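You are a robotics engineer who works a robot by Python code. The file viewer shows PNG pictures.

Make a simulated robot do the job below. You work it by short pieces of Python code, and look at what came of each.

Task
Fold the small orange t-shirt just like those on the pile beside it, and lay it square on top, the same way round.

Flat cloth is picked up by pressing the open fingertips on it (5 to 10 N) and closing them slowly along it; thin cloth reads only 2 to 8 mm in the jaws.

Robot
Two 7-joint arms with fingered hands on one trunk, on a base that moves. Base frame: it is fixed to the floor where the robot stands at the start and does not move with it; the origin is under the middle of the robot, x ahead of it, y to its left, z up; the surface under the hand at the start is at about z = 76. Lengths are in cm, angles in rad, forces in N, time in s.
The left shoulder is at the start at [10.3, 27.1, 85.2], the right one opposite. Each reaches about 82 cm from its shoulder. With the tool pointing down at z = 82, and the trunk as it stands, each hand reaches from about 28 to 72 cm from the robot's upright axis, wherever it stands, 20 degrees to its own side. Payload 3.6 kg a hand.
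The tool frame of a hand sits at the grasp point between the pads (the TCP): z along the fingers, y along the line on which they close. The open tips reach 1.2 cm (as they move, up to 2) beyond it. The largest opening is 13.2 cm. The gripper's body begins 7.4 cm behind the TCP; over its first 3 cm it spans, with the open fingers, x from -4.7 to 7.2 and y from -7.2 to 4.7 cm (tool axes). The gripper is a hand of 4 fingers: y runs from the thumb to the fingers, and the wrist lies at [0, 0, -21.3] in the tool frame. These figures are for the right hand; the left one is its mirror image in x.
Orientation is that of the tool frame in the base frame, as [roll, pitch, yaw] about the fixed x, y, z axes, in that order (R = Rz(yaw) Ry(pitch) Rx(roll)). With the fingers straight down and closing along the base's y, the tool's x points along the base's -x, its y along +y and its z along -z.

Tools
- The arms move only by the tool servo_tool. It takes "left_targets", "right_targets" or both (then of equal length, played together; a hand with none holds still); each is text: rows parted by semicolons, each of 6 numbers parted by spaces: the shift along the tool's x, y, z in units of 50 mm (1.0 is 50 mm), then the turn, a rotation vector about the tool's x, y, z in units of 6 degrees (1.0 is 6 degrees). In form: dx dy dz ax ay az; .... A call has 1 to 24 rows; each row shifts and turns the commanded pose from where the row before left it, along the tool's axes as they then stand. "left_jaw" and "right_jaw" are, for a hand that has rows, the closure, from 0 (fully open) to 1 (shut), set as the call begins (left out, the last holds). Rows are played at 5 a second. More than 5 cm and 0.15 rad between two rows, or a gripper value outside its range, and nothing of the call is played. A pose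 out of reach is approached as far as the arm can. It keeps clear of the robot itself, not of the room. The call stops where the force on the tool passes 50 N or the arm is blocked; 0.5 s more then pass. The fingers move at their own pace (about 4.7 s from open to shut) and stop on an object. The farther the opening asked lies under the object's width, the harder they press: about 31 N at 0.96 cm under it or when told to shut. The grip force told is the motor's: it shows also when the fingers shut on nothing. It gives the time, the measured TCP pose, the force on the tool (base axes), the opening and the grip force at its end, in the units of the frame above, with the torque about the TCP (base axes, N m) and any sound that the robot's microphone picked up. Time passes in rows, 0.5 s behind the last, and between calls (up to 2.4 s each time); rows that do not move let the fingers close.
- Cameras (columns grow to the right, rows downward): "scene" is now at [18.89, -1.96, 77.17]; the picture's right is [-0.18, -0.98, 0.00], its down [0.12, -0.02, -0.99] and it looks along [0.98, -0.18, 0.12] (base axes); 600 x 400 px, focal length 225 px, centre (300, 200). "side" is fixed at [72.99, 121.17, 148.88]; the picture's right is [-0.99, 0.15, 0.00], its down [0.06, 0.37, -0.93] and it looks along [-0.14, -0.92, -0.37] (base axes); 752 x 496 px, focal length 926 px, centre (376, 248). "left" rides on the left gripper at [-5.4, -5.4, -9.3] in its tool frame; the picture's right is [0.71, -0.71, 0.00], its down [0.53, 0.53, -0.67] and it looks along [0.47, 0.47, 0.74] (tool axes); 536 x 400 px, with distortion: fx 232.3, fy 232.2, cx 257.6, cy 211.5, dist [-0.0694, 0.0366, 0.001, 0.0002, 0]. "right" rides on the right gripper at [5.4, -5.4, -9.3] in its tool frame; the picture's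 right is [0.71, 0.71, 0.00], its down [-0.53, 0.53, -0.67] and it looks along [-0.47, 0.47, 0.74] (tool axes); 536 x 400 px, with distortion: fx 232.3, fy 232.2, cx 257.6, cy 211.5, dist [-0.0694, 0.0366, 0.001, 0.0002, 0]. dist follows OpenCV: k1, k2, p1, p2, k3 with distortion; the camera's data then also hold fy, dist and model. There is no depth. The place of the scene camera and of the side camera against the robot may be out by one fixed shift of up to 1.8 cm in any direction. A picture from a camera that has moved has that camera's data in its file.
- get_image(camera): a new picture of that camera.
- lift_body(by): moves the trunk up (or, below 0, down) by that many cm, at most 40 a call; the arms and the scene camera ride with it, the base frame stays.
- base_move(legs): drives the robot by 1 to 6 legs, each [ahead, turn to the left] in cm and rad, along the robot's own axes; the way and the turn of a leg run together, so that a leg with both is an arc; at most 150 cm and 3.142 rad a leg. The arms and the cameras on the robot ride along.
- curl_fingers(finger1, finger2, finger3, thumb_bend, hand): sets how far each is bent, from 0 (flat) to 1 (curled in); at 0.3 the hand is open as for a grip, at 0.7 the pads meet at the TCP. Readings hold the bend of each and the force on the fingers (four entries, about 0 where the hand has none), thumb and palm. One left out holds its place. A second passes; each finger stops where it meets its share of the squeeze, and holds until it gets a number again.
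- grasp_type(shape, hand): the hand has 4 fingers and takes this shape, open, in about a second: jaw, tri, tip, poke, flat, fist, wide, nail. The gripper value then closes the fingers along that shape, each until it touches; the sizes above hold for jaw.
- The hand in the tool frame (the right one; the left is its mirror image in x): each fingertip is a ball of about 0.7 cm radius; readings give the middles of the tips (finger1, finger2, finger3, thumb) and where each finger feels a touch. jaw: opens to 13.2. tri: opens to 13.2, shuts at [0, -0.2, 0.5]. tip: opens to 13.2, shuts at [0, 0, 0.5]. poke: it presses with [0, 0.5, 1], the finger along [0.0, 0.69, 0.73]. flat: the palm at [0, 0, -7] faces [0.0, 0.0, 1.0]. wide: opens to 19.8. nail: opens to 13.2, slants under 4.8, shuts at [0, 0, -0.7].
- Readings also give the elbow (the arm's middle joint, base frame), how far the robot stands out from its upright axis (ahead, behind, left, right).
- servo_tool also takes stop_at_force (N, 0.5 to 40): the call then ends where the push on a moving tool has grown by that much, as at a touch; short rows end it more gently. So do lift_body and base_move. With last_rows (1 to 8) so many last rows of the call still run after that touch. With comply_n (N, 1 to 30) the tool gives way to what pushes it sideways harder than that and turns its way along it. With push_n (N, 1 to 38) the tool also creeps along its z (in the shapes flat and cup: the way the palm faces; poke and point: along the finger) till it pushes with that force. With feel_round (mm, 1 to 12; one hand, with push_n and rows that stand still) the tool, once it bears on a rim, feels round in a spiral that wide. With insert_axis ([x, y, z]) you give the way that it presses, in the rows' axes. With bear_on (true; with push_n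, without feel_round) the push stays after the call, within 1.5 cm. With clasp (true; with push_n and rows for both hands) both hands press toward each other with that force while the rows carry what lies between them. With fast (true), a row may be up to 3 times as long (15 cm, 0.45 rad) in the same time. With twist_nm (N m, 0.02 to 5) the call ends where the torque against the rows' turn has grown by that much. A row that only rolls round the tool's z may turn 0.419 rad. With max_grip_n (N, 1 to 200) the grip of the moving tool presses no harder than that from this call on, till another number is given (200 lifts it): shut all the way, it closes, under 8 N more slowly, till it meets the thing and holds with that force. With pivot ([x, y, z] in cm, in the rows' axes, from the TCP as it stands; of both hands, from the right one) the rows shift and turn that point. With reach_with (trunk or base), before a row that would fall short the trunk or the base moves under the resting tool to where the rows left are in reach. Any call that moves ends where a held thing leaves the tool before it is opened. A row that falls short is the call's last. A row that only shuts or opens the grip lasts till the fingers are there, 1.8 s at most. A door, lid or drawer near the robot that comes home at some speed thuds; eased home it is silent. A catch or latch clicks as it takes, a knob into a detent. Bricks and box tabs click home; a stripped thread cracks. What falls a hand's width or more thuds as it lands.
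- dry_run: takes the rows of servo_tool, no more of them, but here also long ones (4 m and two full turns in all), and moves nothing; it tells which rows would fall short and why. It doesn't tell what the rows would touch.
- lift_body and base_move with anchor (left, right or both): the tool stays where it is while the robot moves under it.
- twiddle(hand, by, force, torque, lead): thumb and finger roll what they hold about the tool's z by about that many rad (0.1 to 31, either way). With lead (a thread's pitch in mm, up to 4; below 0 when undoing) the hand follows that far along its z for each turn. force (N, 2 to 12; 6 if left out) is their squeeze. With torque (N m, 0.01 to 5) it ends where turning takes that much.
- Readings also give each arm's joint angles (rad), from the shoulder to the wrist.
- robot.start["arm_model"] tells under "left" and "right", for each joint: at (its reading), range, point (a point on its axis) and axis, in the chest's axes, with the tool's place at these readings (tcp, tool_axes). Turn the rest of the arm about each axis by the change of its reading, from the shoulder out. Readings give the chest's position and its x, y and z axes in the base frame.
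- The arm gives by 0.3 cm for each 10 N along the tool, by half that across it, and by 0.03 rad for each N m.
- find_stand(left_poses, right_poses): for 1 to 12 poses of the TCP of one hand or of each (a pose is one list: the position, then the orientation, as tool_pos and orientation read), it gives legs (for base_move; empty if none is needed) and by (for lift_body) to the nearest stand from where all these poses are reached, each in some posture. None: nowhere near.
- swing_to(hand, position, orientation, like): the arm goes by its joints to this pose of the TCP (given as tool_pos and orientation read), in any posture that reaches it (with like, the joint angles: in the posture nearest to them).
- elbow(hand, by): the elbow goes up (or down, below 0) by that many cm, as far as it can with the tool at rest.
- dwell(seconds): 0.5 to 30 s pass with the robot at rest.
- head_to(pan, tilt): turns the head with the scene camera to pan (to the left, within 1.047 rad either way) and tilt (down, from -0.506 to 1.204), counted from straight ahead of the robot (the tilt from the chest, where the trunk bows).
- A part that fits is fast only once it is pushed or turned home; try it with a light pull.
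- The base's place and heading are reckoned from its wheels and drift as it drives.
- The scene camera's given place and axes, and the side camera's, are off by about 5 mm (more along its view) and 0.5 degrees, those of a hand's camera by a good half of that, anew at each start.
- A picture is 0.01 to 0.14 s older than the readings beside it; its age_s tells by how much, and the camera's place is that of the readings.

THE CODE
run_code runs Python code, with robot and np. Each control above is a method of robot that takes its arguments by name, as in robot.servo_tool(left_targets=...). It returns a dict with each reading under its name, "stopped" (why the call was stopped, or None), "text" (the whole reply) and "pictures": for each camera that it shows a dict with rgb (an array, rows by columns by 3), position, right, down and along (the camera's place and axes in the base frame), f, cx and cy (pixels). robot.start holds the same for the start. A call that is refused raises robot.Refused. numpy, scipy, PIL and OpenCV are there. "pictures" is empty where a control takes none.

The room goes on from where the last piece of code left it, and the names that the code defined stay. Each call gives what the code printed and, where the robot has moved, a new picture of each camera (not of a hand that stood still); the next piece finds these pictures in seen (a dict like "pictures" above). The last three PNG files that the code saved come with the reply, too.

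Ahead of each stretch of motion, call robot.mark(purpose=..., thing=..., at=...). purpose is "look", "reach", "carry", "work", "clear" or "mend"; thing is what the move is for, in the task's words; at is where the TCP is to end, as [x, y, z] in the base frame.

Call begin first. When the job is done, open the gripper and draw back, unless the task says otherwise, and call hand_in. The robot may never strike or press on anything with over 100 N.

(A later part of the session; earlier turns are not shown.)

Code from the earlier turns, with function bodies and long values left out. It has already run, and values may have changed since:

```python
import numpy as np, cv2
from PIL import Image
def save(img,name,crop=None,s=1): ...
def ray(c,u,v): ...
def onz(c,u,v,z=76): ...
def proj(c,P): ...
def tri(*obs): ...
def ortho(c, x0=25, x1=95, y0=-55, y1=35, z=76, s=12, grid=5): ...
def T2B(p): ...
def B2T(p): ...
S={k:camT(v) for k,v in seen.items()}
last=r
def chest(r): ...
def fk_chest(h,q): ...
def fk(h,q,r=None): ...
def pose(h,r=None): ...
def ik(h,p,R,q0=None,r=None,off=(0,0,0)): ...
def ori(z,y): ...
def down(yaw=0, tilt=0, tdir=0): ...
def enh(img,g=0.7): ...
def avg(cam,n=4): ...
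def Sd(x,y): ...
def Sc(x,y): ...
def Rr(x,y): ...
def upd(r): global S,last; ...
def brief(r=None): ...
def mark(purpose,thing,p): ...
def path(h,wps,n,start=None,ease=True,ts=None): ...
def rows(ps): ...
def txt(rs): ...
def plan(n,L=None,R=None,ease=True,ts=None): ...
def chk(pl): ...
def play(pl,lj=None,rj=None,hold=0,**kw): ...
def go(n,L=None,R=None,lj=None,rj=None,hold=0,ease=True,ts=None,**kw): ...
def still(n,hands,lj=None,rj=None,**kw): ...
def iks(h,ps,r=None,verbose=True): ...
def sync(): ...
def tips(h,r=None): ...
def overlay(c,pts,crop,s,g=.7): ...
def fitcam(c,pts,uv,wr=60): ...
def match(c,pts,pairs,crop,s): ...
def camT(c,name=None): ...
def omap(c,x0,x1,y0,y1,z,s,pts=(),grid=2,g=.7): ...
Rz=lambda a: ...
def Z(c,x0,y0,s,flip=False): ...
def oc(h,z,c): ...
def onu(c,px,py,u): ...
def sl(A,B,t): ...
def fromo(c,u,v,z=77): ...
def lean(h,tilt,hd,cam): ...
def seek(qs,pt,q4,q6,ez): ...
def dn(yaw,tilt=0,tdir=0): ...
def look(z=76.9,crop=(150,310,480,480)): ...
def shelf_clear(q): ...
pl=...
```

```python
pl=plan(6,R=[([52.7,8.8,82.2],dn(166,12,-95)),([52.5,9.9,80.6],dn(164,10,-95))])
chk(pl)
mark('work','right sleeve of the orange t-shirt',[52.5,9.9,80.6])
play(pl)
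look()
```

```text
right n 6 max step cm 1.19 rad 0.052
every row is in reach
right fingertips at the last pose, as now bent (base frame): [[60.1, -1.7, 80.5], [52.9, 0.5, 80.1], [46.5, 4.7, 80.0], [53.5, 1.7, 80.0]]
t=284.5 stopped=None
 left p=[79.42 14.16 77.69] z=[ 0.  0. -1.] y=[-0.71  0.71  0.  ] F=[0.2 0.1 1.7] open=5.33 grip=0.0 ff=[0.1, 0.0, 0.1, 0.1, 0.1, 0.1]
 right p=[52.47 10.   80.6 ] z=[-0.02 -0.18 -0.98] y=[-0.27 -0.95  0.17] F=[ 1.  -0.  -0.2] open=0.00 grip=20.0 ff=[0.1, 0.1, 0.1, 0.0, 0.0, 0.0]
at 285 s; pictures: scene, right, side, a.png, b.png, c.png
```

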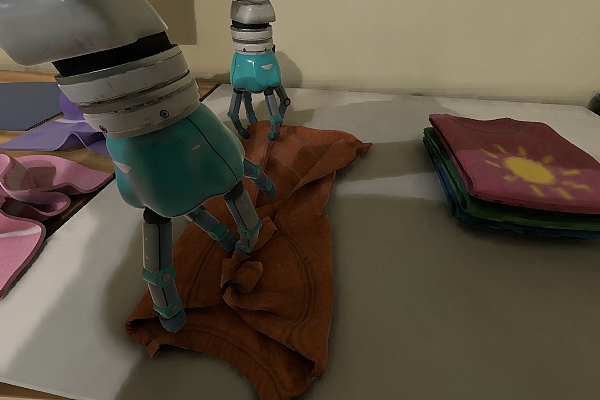

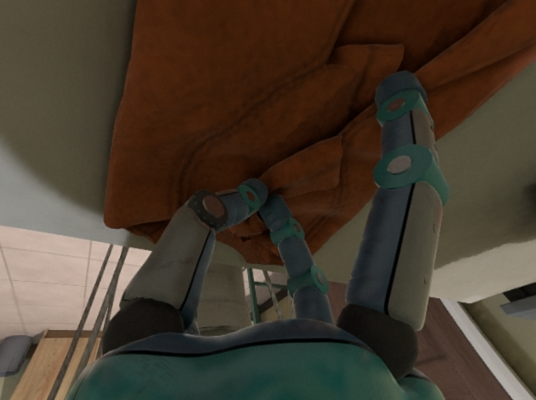

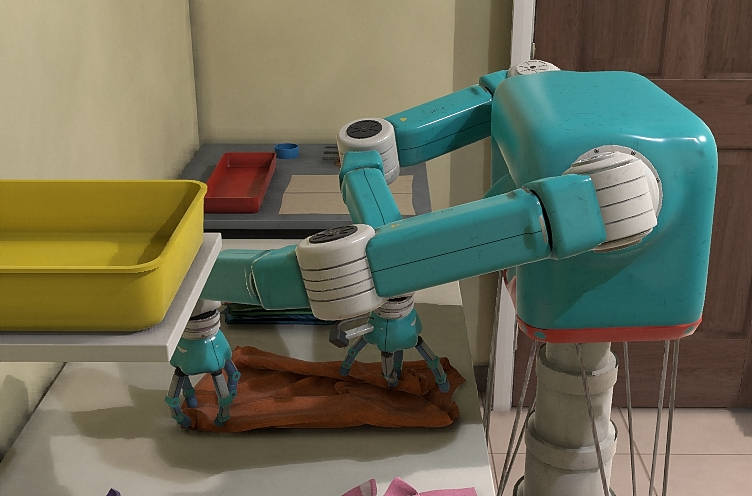

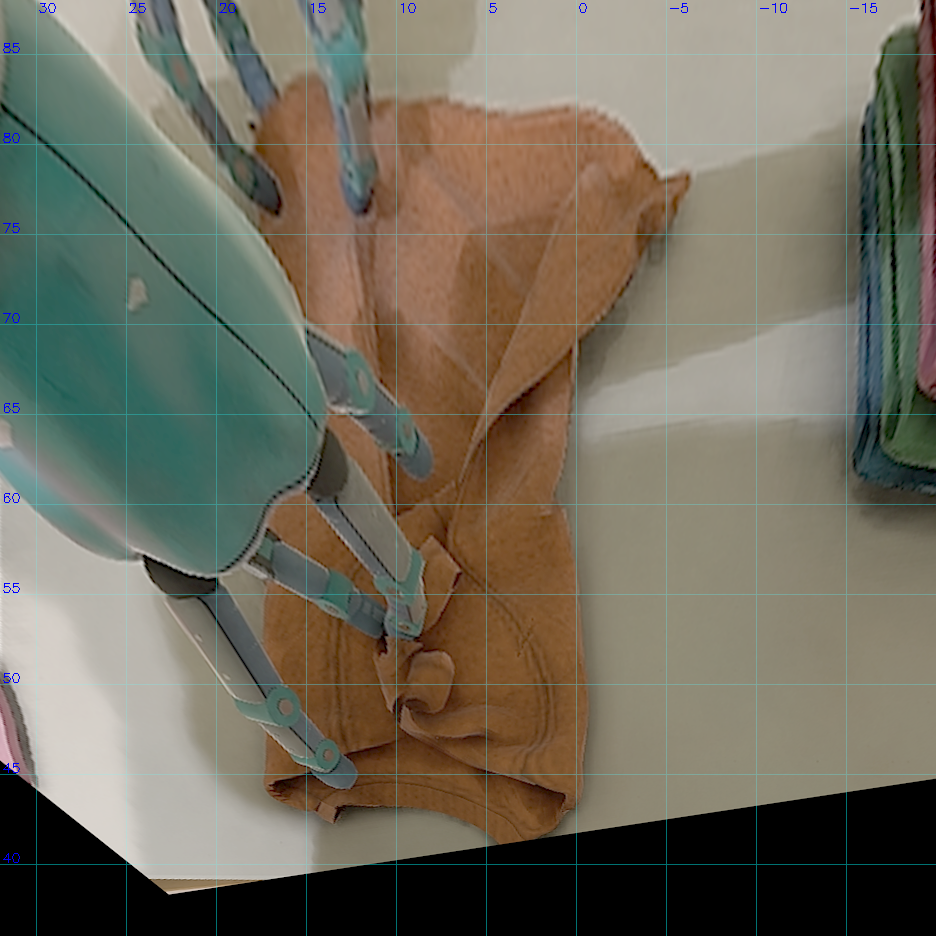

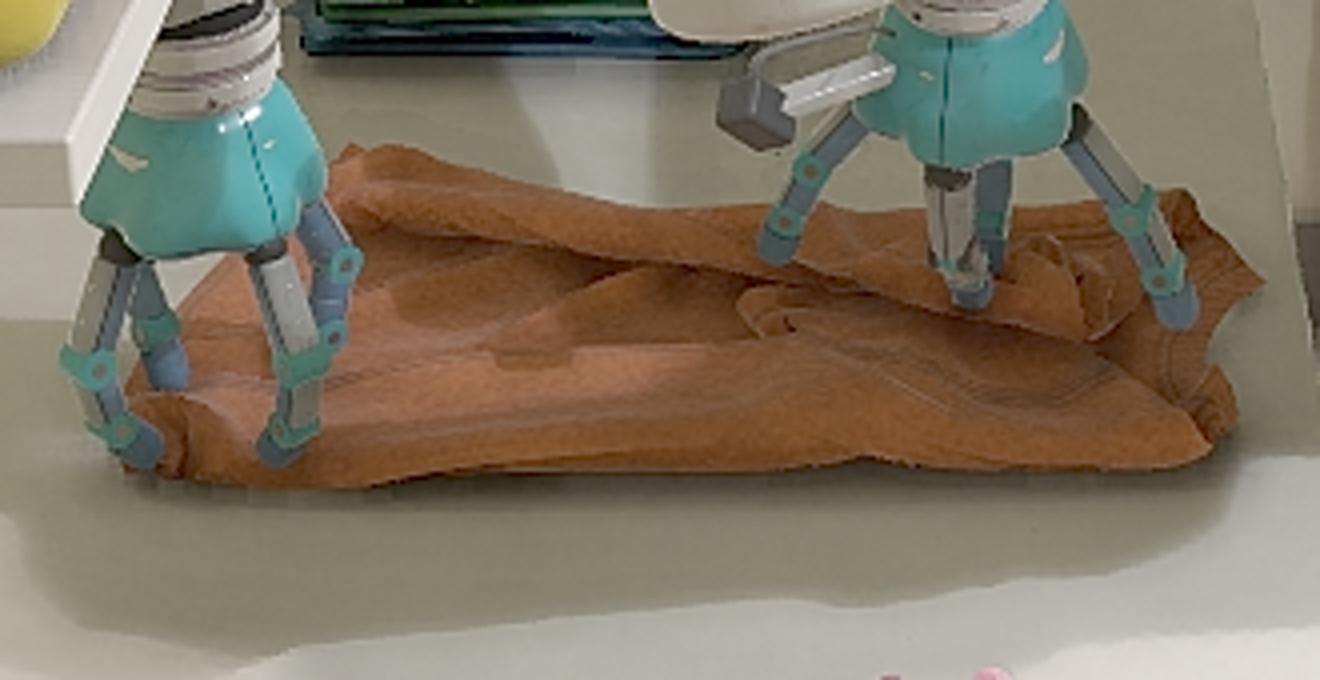

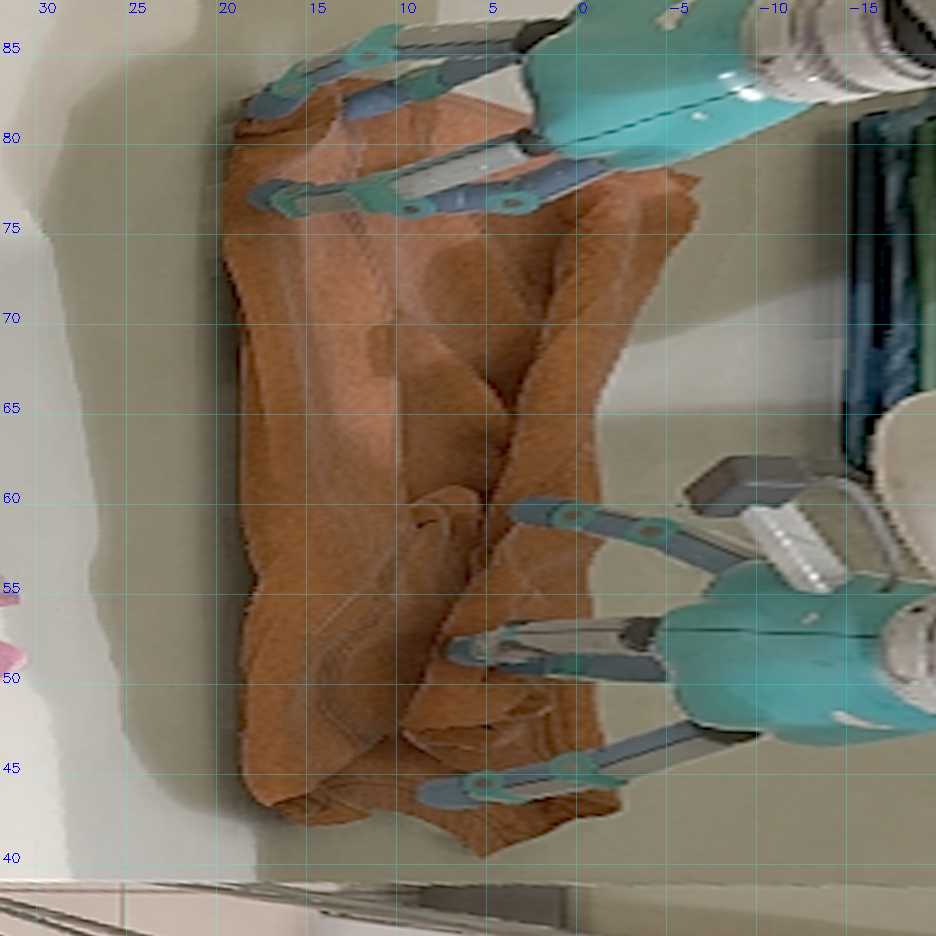

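```python
pl=plan(9,R=[([52.6,10.9,80.5],dn(164,10,-95)),([52.8,11.8,81.2],dn(164,9,-95)),([54.5,11.0,85.5],dn(160,5,-95))],ts=None)
chk(pl)
```

```text
right n 9 max step cm 0.89 rad 0.020
every row is in reach
right fingertips at the last pose, as now bent (base frame): [[62.1, -1.5, 85.3], [55.0, 1.2, 84.9], [48.9, 5.8, 84.9], [55.7, 2.4, 84.9]]
at 286 s; pictures: scene, side
```

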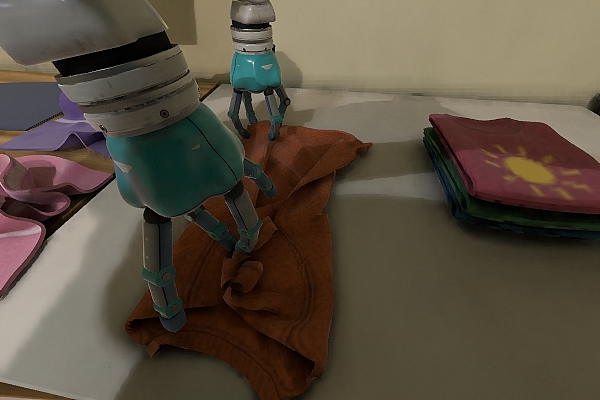

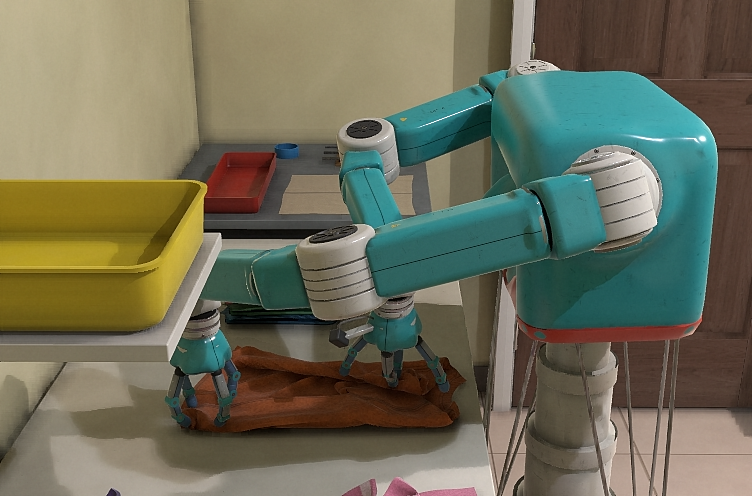

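```python
mark('clear','right sleeve of the orange t-shirt',[54.5,10.5,85.5])
pl=plan(11,R=[([52.5,10.0,80.5],dn(164,10,-95)),([52.7,11.3,80.9],dn(164,9,-95)),([54.5,10.5,85.5],dn(160,5,-95))],ts=[0,.3,.6,1]) if False else None
```

```text
at 286 s; pictures: none, as the robot has not moved
```

```python
pl=plan(11,R=[([52.5,10.0,80.4],dn(164,10,-95)),([52.7,11.3,80.9],dn(164,9,-95)),([54.5,10.5,85.5],dn(160,5,-95))],ts=[0,.3,.6,1])
play(pl,rj=.72)
look()
```

```text
t=288.3 stopped=None
 left p=[79.42 14.17 77.67] z=[ 0.  0. -1.] y=[-0.71  0.71  0.  ] F=[-0.2 -0.1  1.3] open=5.33 grip=0.0 ff=[0.0, 0.0, 0.1, 0.0, 0.1, 0.0]
 right p=[54.54 10.51 85.54] z=[-0.01 -0.08 -1.  ] y=[-0.34 -0.94  0.08] F=[ 0.5  0.4 -0.3] open=3.79 grip=0.1 ff=[0.0, 0.0, 0.1, 0.0, 0.0, 0.1]
at 288 s; pictures: scene, right, side, a.png, b.png, c.png
```

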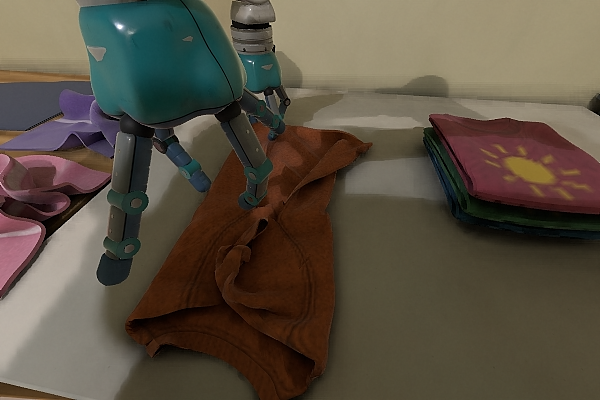

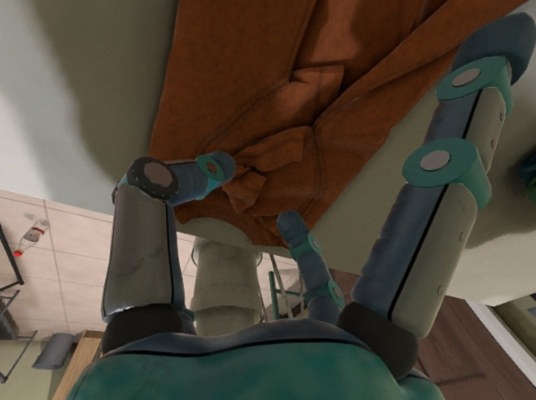

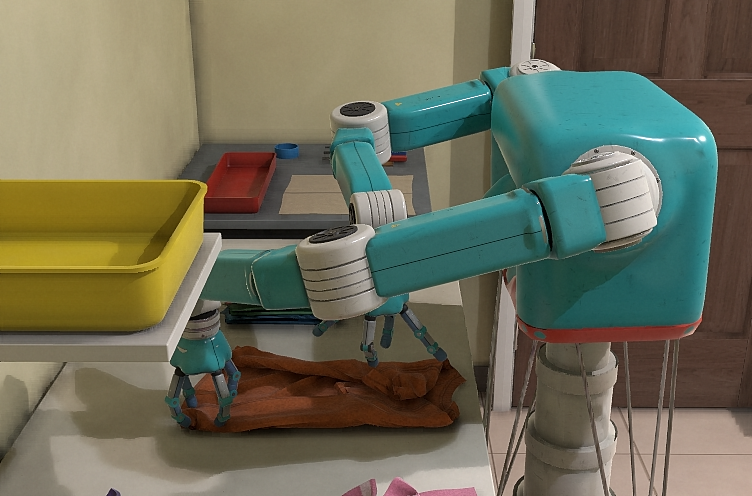

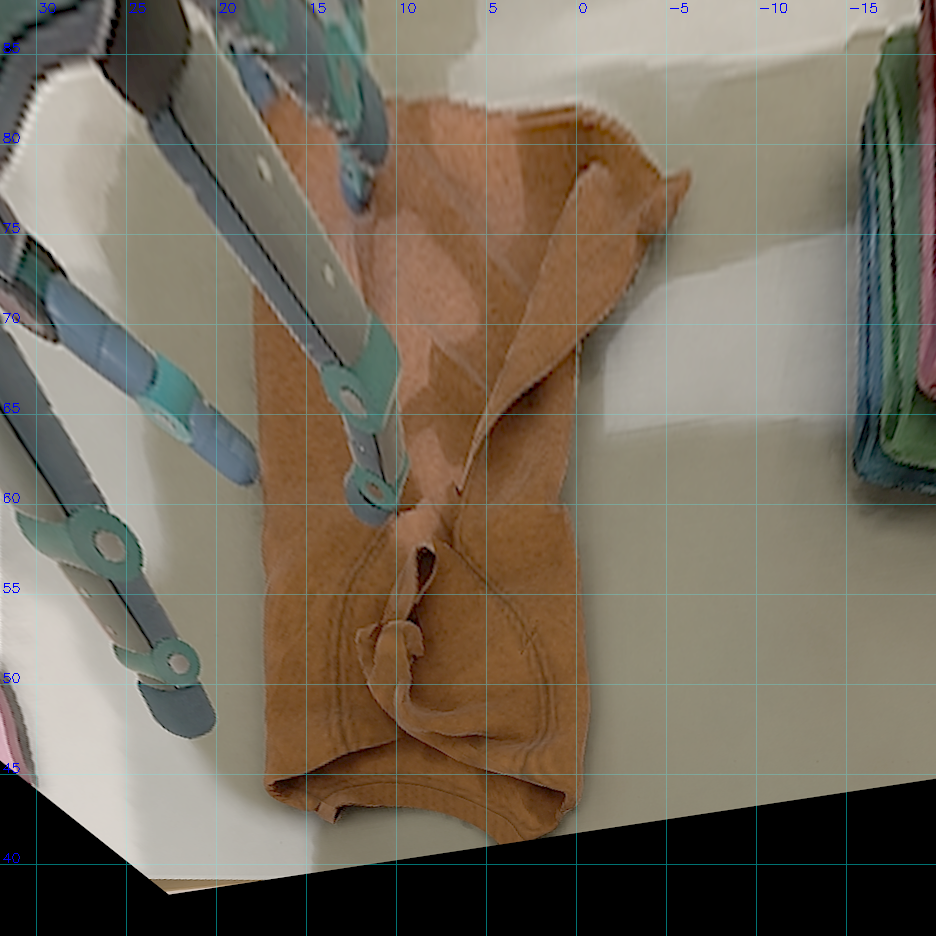

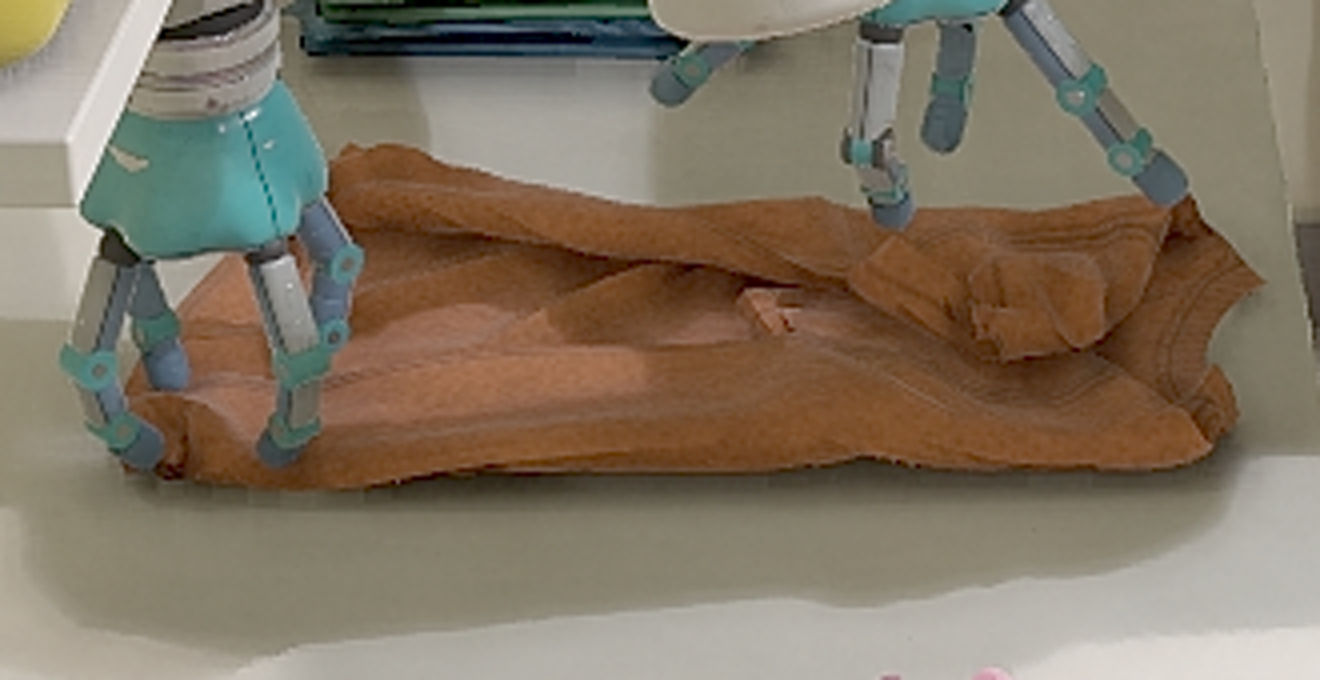

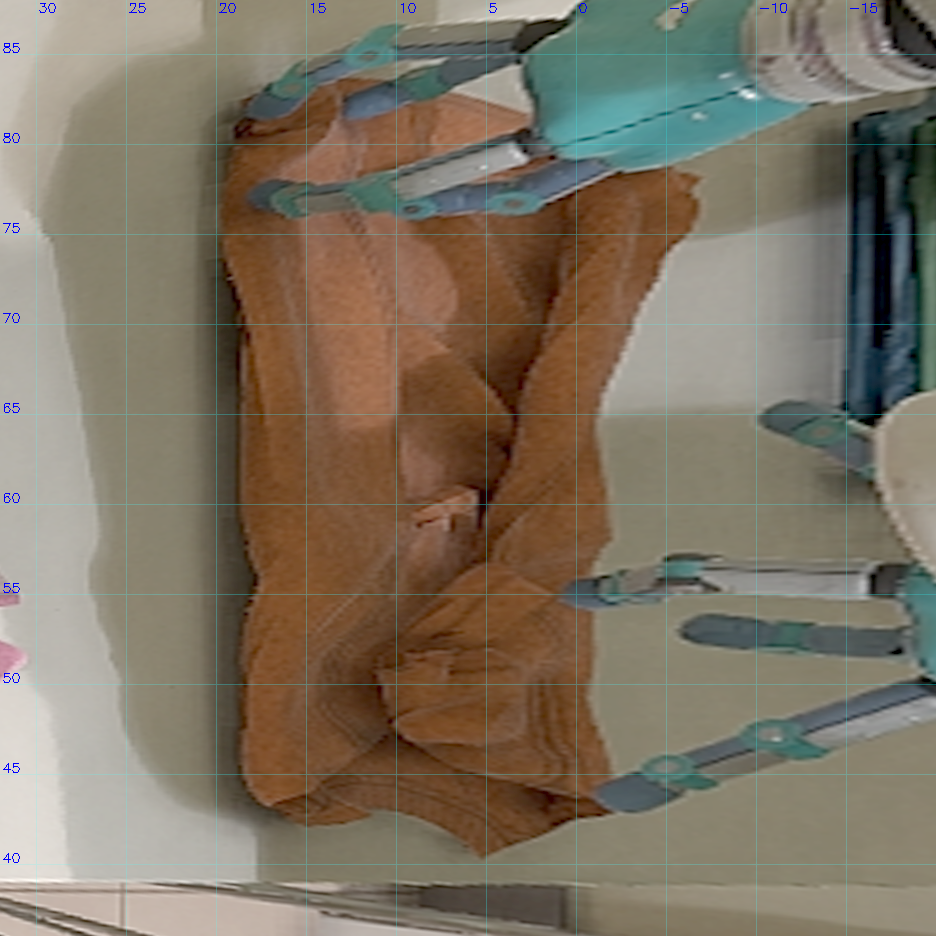

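```python
S['right']=avg('right',3)
save(enh(S['scene']['rgb'],.5),'a.png',(190,110,390,330),5)
save(enh(S['right']['rgb'],.5),'b.png',(180,0,536,260),3)
save(enh(S['side']['rgb'],.6),'c.png',(200,335,480,440),5)
print(tips('right'),tips('left'))
```

```text
[[63.51200593  7.37371918 86.81210558]
 [53.71717395  8.11882621 85.24641663]
 [45.84074045 13.75489836 86.07411597]
 [55.46381629 12.93131448 84.78729003]] [[81.75417539 16.48989176 77.13654991]
 [77.00241838 16.46989007 77.20514506]
 [77.07866176 11.83121998 77.25338134]
 [81.76676789 11.85819121 77.19478579]]
at 288 s; pictures: a.png, b.png, c.png
```

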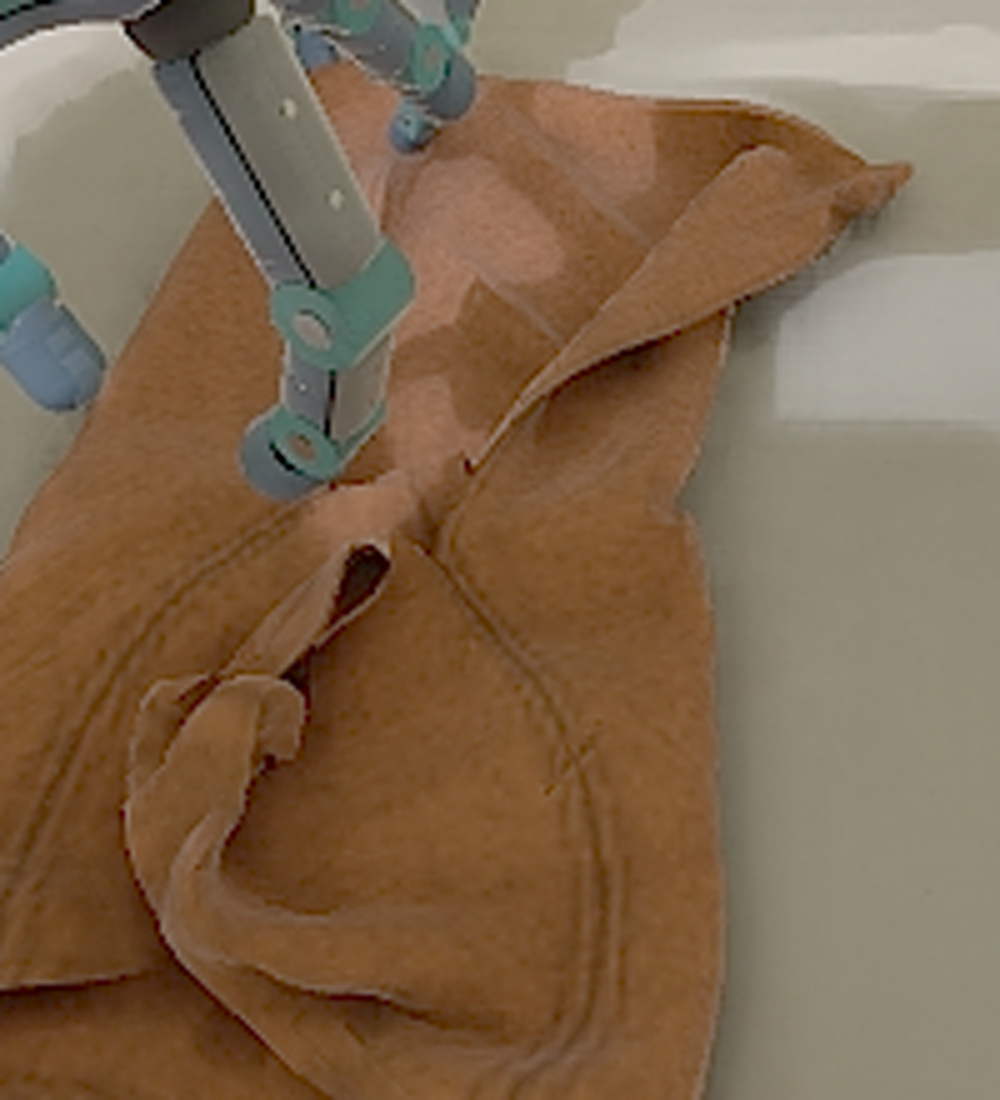

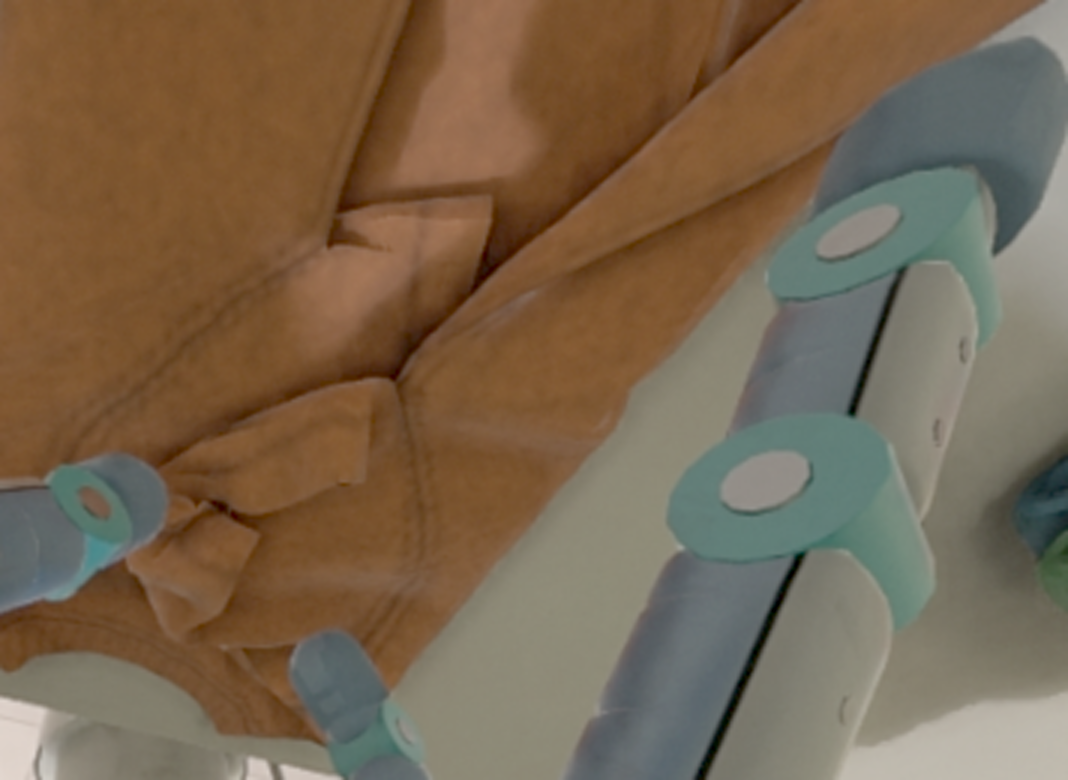

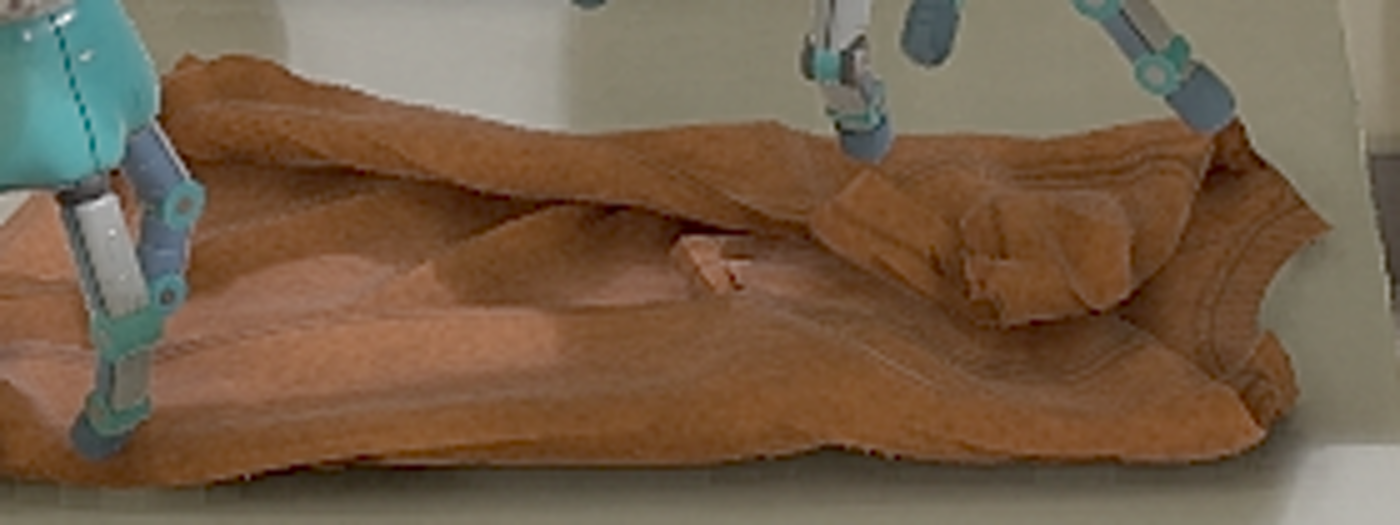

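```python
A=Z(S['scene'],190,110,5);B=Z(S['right'],180,0,3);C=Z(S['side'],200,335,5)
print('cuff far corner',tri(A(378,548),B(362,482),C(868,168)),tri(A(378,548),C(868,168)))
print('armpit',tri(A(435,550),B(400,378),C(808,222)))
print('cuff near top',tri(A(303,700),B(258,535),C(960,175)))
print('cuff base',tri(A(130,810),C(1005,325)))
print('cuff near',tri(A(175,930),C(1105,308)))
print('hem corner',tri(A(910,168),C(185,58)))
print('ridge',tri(A(765,150),C(200,105)))
for nm,a in [('seam1',(835,240)),('seam2',(735,305))]:
    for z in (77,78,79,80):
        p=onz(*A(*a),z); q=proj(S['side'],p)[0]; print(nm,p.round(1),((q-[200,335]+.5)*5).round())
for z in (77,78,79,80):
    p=onz(*A(765,150),z); q=proj(S['side'],p)[0]; print('ridge',p.round(1),((q-[200,335]+.5)*5).round())
for z in (77,78,79,80):
    p=onz(*A(910,168),z); q=proj(S['side'],p)[0]; print('corner',p.round(1),((q-[200,335]+.5)*5).round())
```

```text
cuff far corner (array([54.97,  7.07, 80.18]), [0.12, 0.2, 0.14]) (array([54.87,  7.18, 80.24]), [0.04, 0.04])
armpit (array([56.9 ,  6.49, 77.92]), [0.05, 0.17, 0.17])
cuff near top (array([51.94,  7.91, 79.64]), [0.43, 0.54, 0.62])
cuff base (array([50.34, 11.39, 76.97]), [0.37, 0.37])
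cuff near (array([47.72,  9.67, 76.74]), [0.12, 0.12])
hem corner (array([78.08, -6.3 , 77.03]), [0.06, 0.06])
ridge (array([76.71, -0.95, 78.06]), [0.1, 0.1])
seam1 [72.9 -3.4 77. ] [327.  99.]
seam1 [71.4 -3.2 78. ] [370.  76.]
seam1 [69.9 -3.  79. ] [414.  52.]
seam1 [68.4 -2.8 80. ] [458.  27.]
seam2 [68.8 -0.3 77. ] [441. 145.]
seam2 [67.5 -0.2 78. ] [480. 119.]
seam2 [66.2 -0.1 79. ] [520.  93.]
seam2 [64.9 -0.  80. ] [559.  66.]
ridge [78.4 -1.  77. ] [152. 135.]
ridge [76.6 -0.9 78. ] [203. 110.]
ridge [74.9 -0.8 79. ] [255.  84.]
ridge [73.1 -0.7 80. ] [307.  58.]
corner [78.  -6.3 77. ] [187.  61.]
corner [76.3 -5.9 78. ] [236.  39.]
corner [74.5 -5.6 79. ] [284.  17.]
corner [72.8 -5.2 80. ] [334.  -5.]
at 288 s; pictures: none, as the robot has not moved
```

```python
print(last['left_joints'] if 'left_joints' in last else [k for k in last])
for yaw in (-33,-10):
    pl=plan(12,L=[([78,6,84],dn(20)),([76.3,-4.6,81],dn(yaw)),([76.3,-4.6,77.5],dn(yaw))]); chk(pl)
pl=plan(16,R=[([70,0,85],dn(150)),([76.3,-4.6,77.9],dn(147)),([78,0,83],dn(165,8,30)),([80,5.3,79.3],dn(180,12,60))]); chk(pl)
```

```text
['stopped', 'text', 'time_s', 'left_tool_pos', 'left_orientation', 'left_force', 'left_ft_torque', 'left_opening', 'left_finger_force', 'left_shape', 'left_bend', 'left_finger forces', 'left_fingertips', 'left_joint angles', 'left_elbow', 'right_tool_pos', 'right_orientation', 'right_force', 'right_ft_torque', 'right_opening', 'right_finger_force', 'right_shape', 'right_bend', 'right_finger forces', 'right_fingertips', 'right_joint angles', 'right_elbow', "right joints allow a turn about the tool's z of", 'trunk travel left (down, up)', 'robot x, y, heading', 'stands out', 'chest position', 'chest axes', 'head pan, tilt', 'pictures']
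left n 12 max step cm 3.01 rad 0.153
left hand would fall short: row 9, 10, 11, 12 (row 9: the arm would meet the robot's body; short by 1.4 cm and 0.14 rad; the last pose is in reach with the trunk moved by -20.0 cm; with reach_with the robot looks for a place from which the rows are in reach)
left fingertips at the last pose, as now bent (base frame): [[77.0, -19.0, 77.0], [76.8, -14.3, 77.0], [72.1, -14.5, 77.1], [72.4, -19.2, 77.0]]
left n 12 max step cm 3.01 rad 0.111
left hand would fall short: row 8, 9, 10, 11, 12 (row 8: the arm would meet the other arm; short by 0.6 cm and 0.017 rad; the last pose is in reach with the trunk moved by -20.0 cm; with reach_with the robot looks for a place from which the rows are in reach)
left fingertips at the last pose, as now bent (base frame): [[77.7, -17.8, 77.0], [75.7, -13.6, 77.0], [71.5, -15.6, 77.1], [73.5, -19.8, 77.0]]
right n 16 max step cm 5.00 rad 0.110
every row is in reach
right fingertips at the last pose, as now bent (base frame): [[89.0, -9.4, 81.3], [79.4, -9.9, 78.4], [70.5, -6.1, 79.0], [80.2, -5.0, 79.3]]
at 288 s; pictures: scene, side
```

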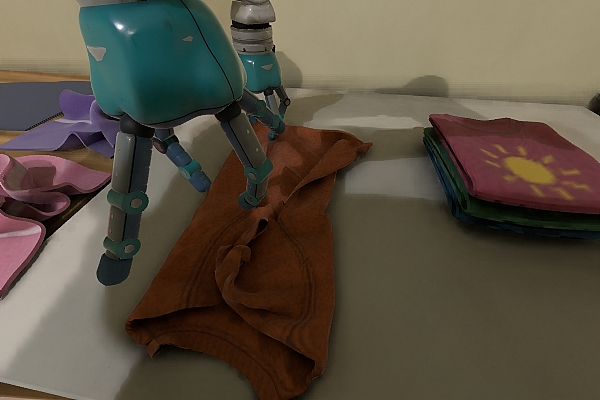

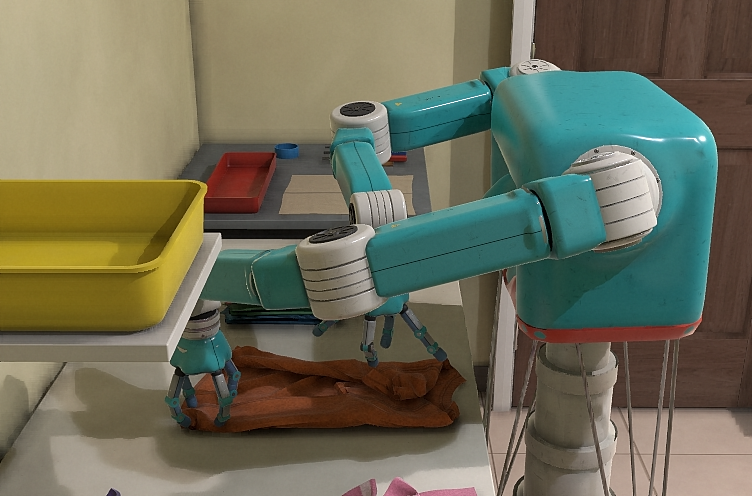

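```python
pR=path('right',[([66,0.5,85.5],dn(152)),([76.3,-4.6,83],dn(147)),([76.3,-4.6,80.3],dn(147))],18,ts=[0,.3,.7,1])
pL=path('left',[([79,14.3,81.5],dn(45)),([66,13,85.5],dn(45)),([53,4,84.5],dn(45)),([51.8,2.9,80.0],dn(45))],18,ts=[0,.15,.45,.78,1])
pl={'left':pL,'right':pR}; chk(pl)
print([round(float(np.linalg.norm(a[0]-b[0])),1) for a,b in zip(pL,pR)])
```

```text
left n 18 max step cm 4.09 rad 0.001
right n 18 max step cm 2.76 rad 0.034
every row is in reach
left fingertips at the last pose, as now bent (base frame): [[54.3, -3.4, 79.4], [49.7, -2.7, 79.4], [48.9, -7.3, 79.5], [53.5, -8.0, 79.4]]
right fingertips at the last pose, as now bent (base frame): [[81.6, -23.2, 81.4], [72.8, -18.6, 79.8], [67.6, -10.5, 81.0], [76.3, -14.8, 79.8]]
[26.3, 24.9, 23.4, 21.8, 20.3, 18.1, 15.8, 14.5, 15.4, 17.7, 20.1, 22.4, 24.0, 24.8, 25.2, 25.4, 25.5, 25.6, 25.6]
at 288 s; pictures: scene, side
```

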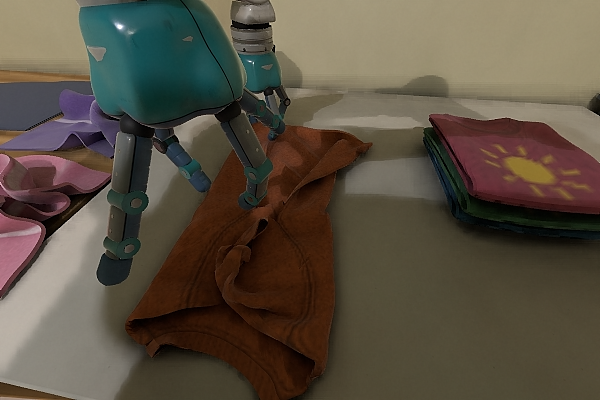

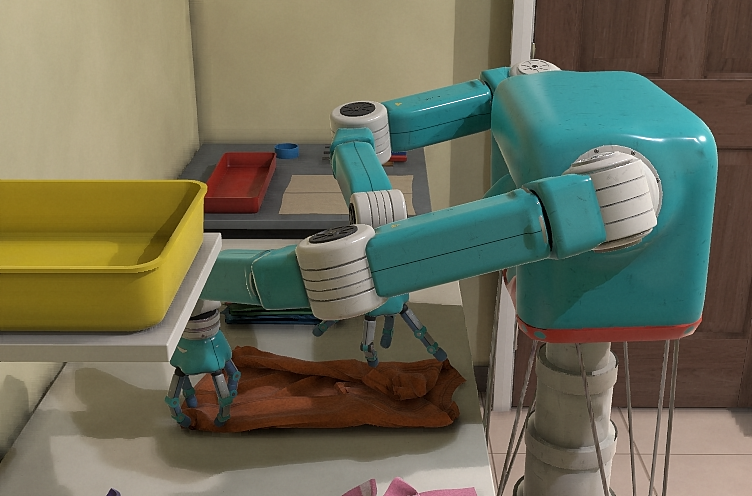

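```python
pR=path('right',[([64,-3,85.5],dn(152)),([75.5,-4.6,83.5],dn(147)),([76.3,-4.6,80.3],dn(147))],18,ts=[0,.3,.7,1])
pL=path('left',[([79,14.8,81.5],dn(45)),([66,16,85.5],dn(45)),([53,4.5,84.5],dn(45)),([51.8,2.9,80.0],dn(45))],18,ts=[0,.15,.45,.78,1])
pl={'left':pL,'right':pR}
d=robot.dry_run(**{h+'_targets':txt(rows(ps)) for h,ps in pl.items()}); print(d['text'])
print(min(float(np.linalg.norm(a[0]-b[0])) for a,b in zip(pL,pR)))
if 'every row is in reach' in d['text']:
    mark('reach','right hem corner and right cuff of the orange t-shirt',[76.3,-4.6,80.3])
    play(pl,rj=.77)
    look()
```

```text
every row is in reach
left fingertips at the last pose, as now bent (base frame): [[54.3, -3.4, 79.4], [49.7, -2.7, 79.4], [49.0, -7.3, 79.5], [53.6, -8.0, 79.4]]
right fingertips at the last pose, as now bent (base frame): [[81.6, -23.2, 81.3], [72.8, -18.6, 79.8], [67.6, -10.5, 81.0], [76.2, -14.8, 79.8]]
19.7661997129099
t=292.4 stopped=None
 left p=[51.8   2.92 79.87] z=[ 0. -0. -1.] y=[-0.71  0.7  -0.  ] F=[-0.4  0.4 -0.2] open=5.26 grip=0.1 ff=[0.0, 0.1, 0.0, 0.1, 0.0, 0.0]
 right p=[76.25 -4.72 80.32] z=[ 0. -0. -1.] y=[-0.55 -0.84 -0.  ] F=[ 0.5  0.1 -0.2] open=3.07 grip=0.1 ff=[0.1, 0.0, 0.0, 0.0, 0.0, 0.0]
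at 292 s; pictures: scene, right, left, side, a.png, b.png, c.png
```

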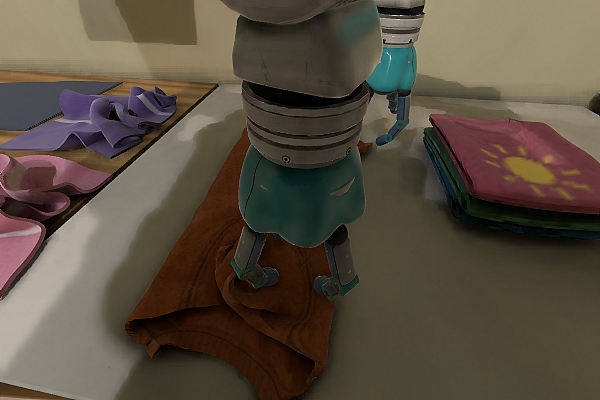

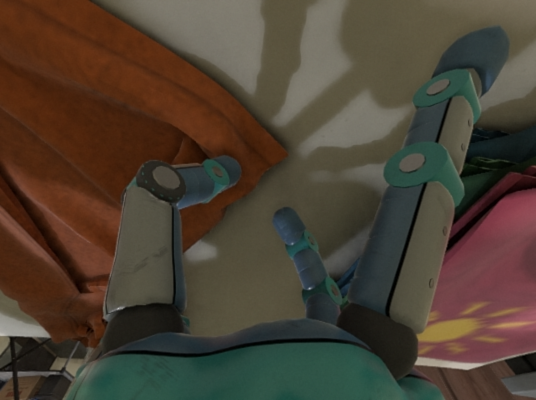

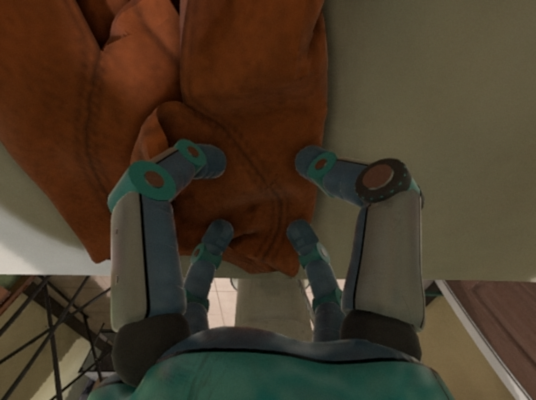

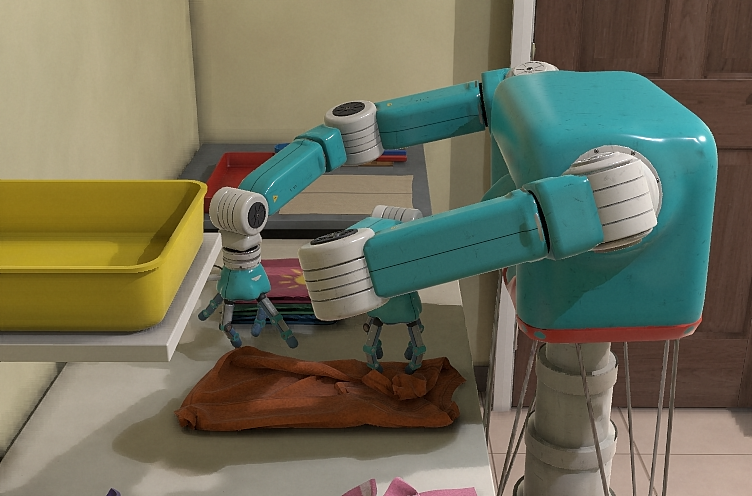

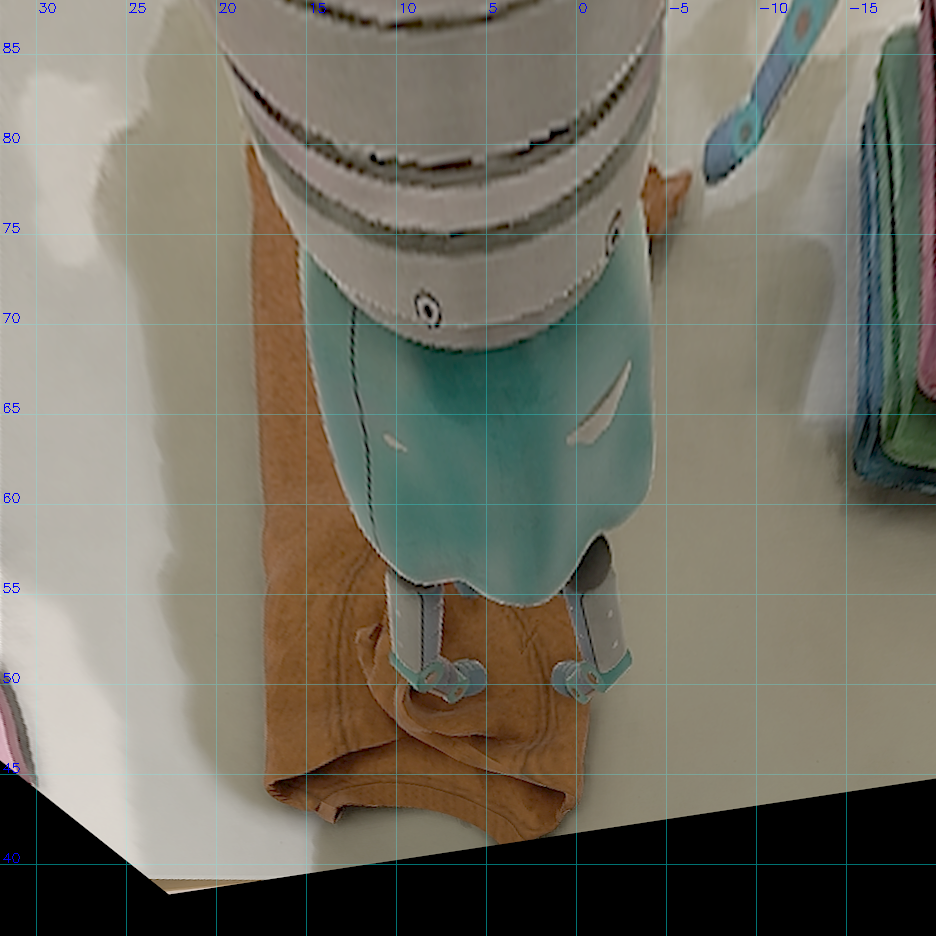

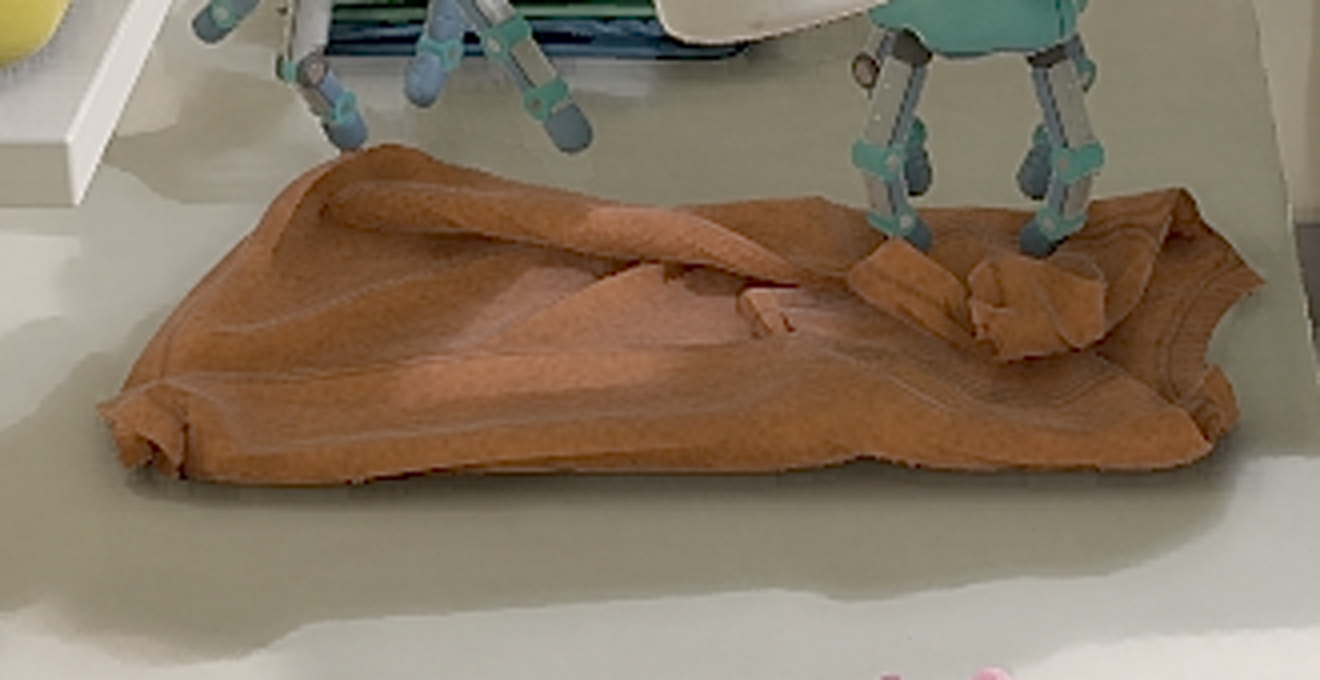

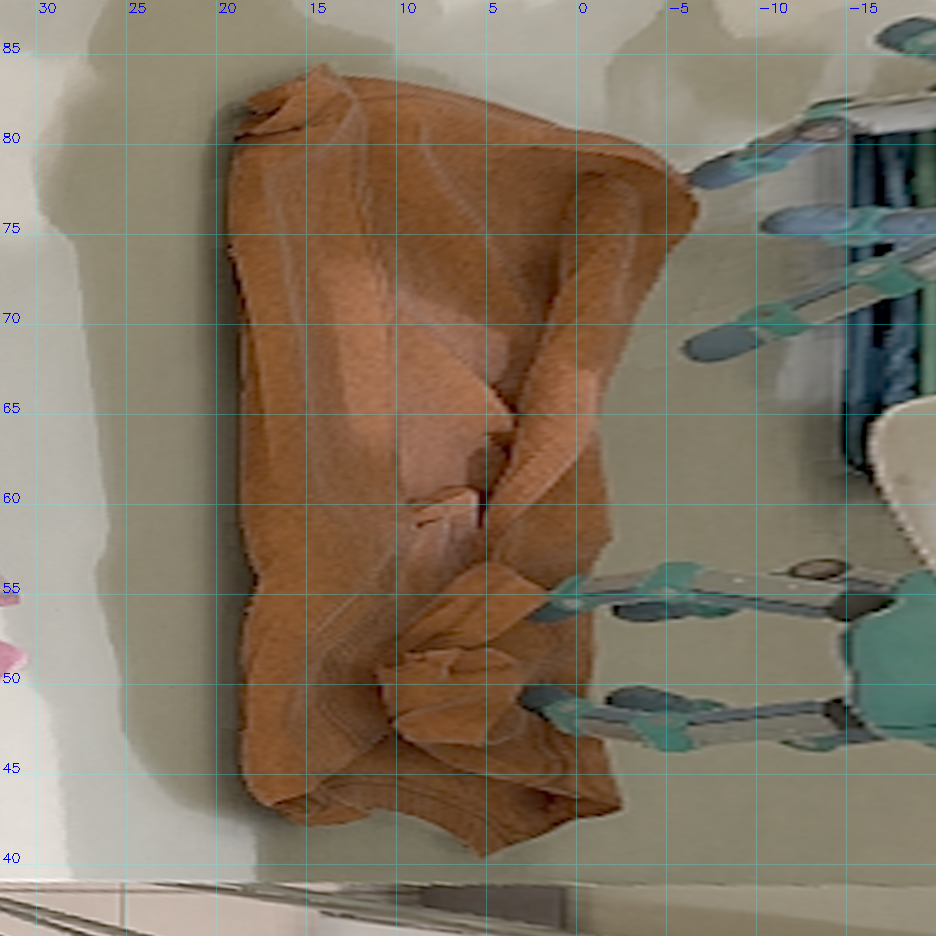

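```python
pl=plan(12,L=[([51.8,6.0,79.2],dn(45)),([51.8,9.5,78.6],dn(45)),([51.6,12.3,78.2],dn(45))])
mark('work','right cuff of the orange t-shirt',[51.6,12.3,78.2])
play(pl)
S['right']=avg('right',3);S['left']=avg('left',2);S['side']=avg('side',2)
Image.fromarray(omap(S['right'],62,88,-14,12,77,34,pts=[t[:2] for t in tips('right')],grid=2,g=.5)).save('a.png')
save(enh(S['side']['rgb'],.6),'b.png',(150,310,480,480),4)
save(enh(S['left']['rgb'],.5),'c.png',None,2)
```

```text
t=295.2 stopped=None
 left p=[51.65 12.3  78.23] z=[-0. -0. -1.] y=[-0.7   0.71  0.  ] F=[-0.1 -0.2  0.6] open=5.28 grip=0.0 ff=[0.0, 0.1, 0.1, 0.0, 0.1, 0.0]
 right p=[76.24 -4.72 80.32] z=[ 0. -0. -1.] y=[-0.54 -0.84 -0.  ] F=[ 0.6  0.2 -0.1] open=3.07 grip=0.0 ff=[0.0, 0.1, 0.1, 0.0, 0.0, 0.0]
at 296 s; pictures: scene, left, side, a.png, b.png, c.png
```

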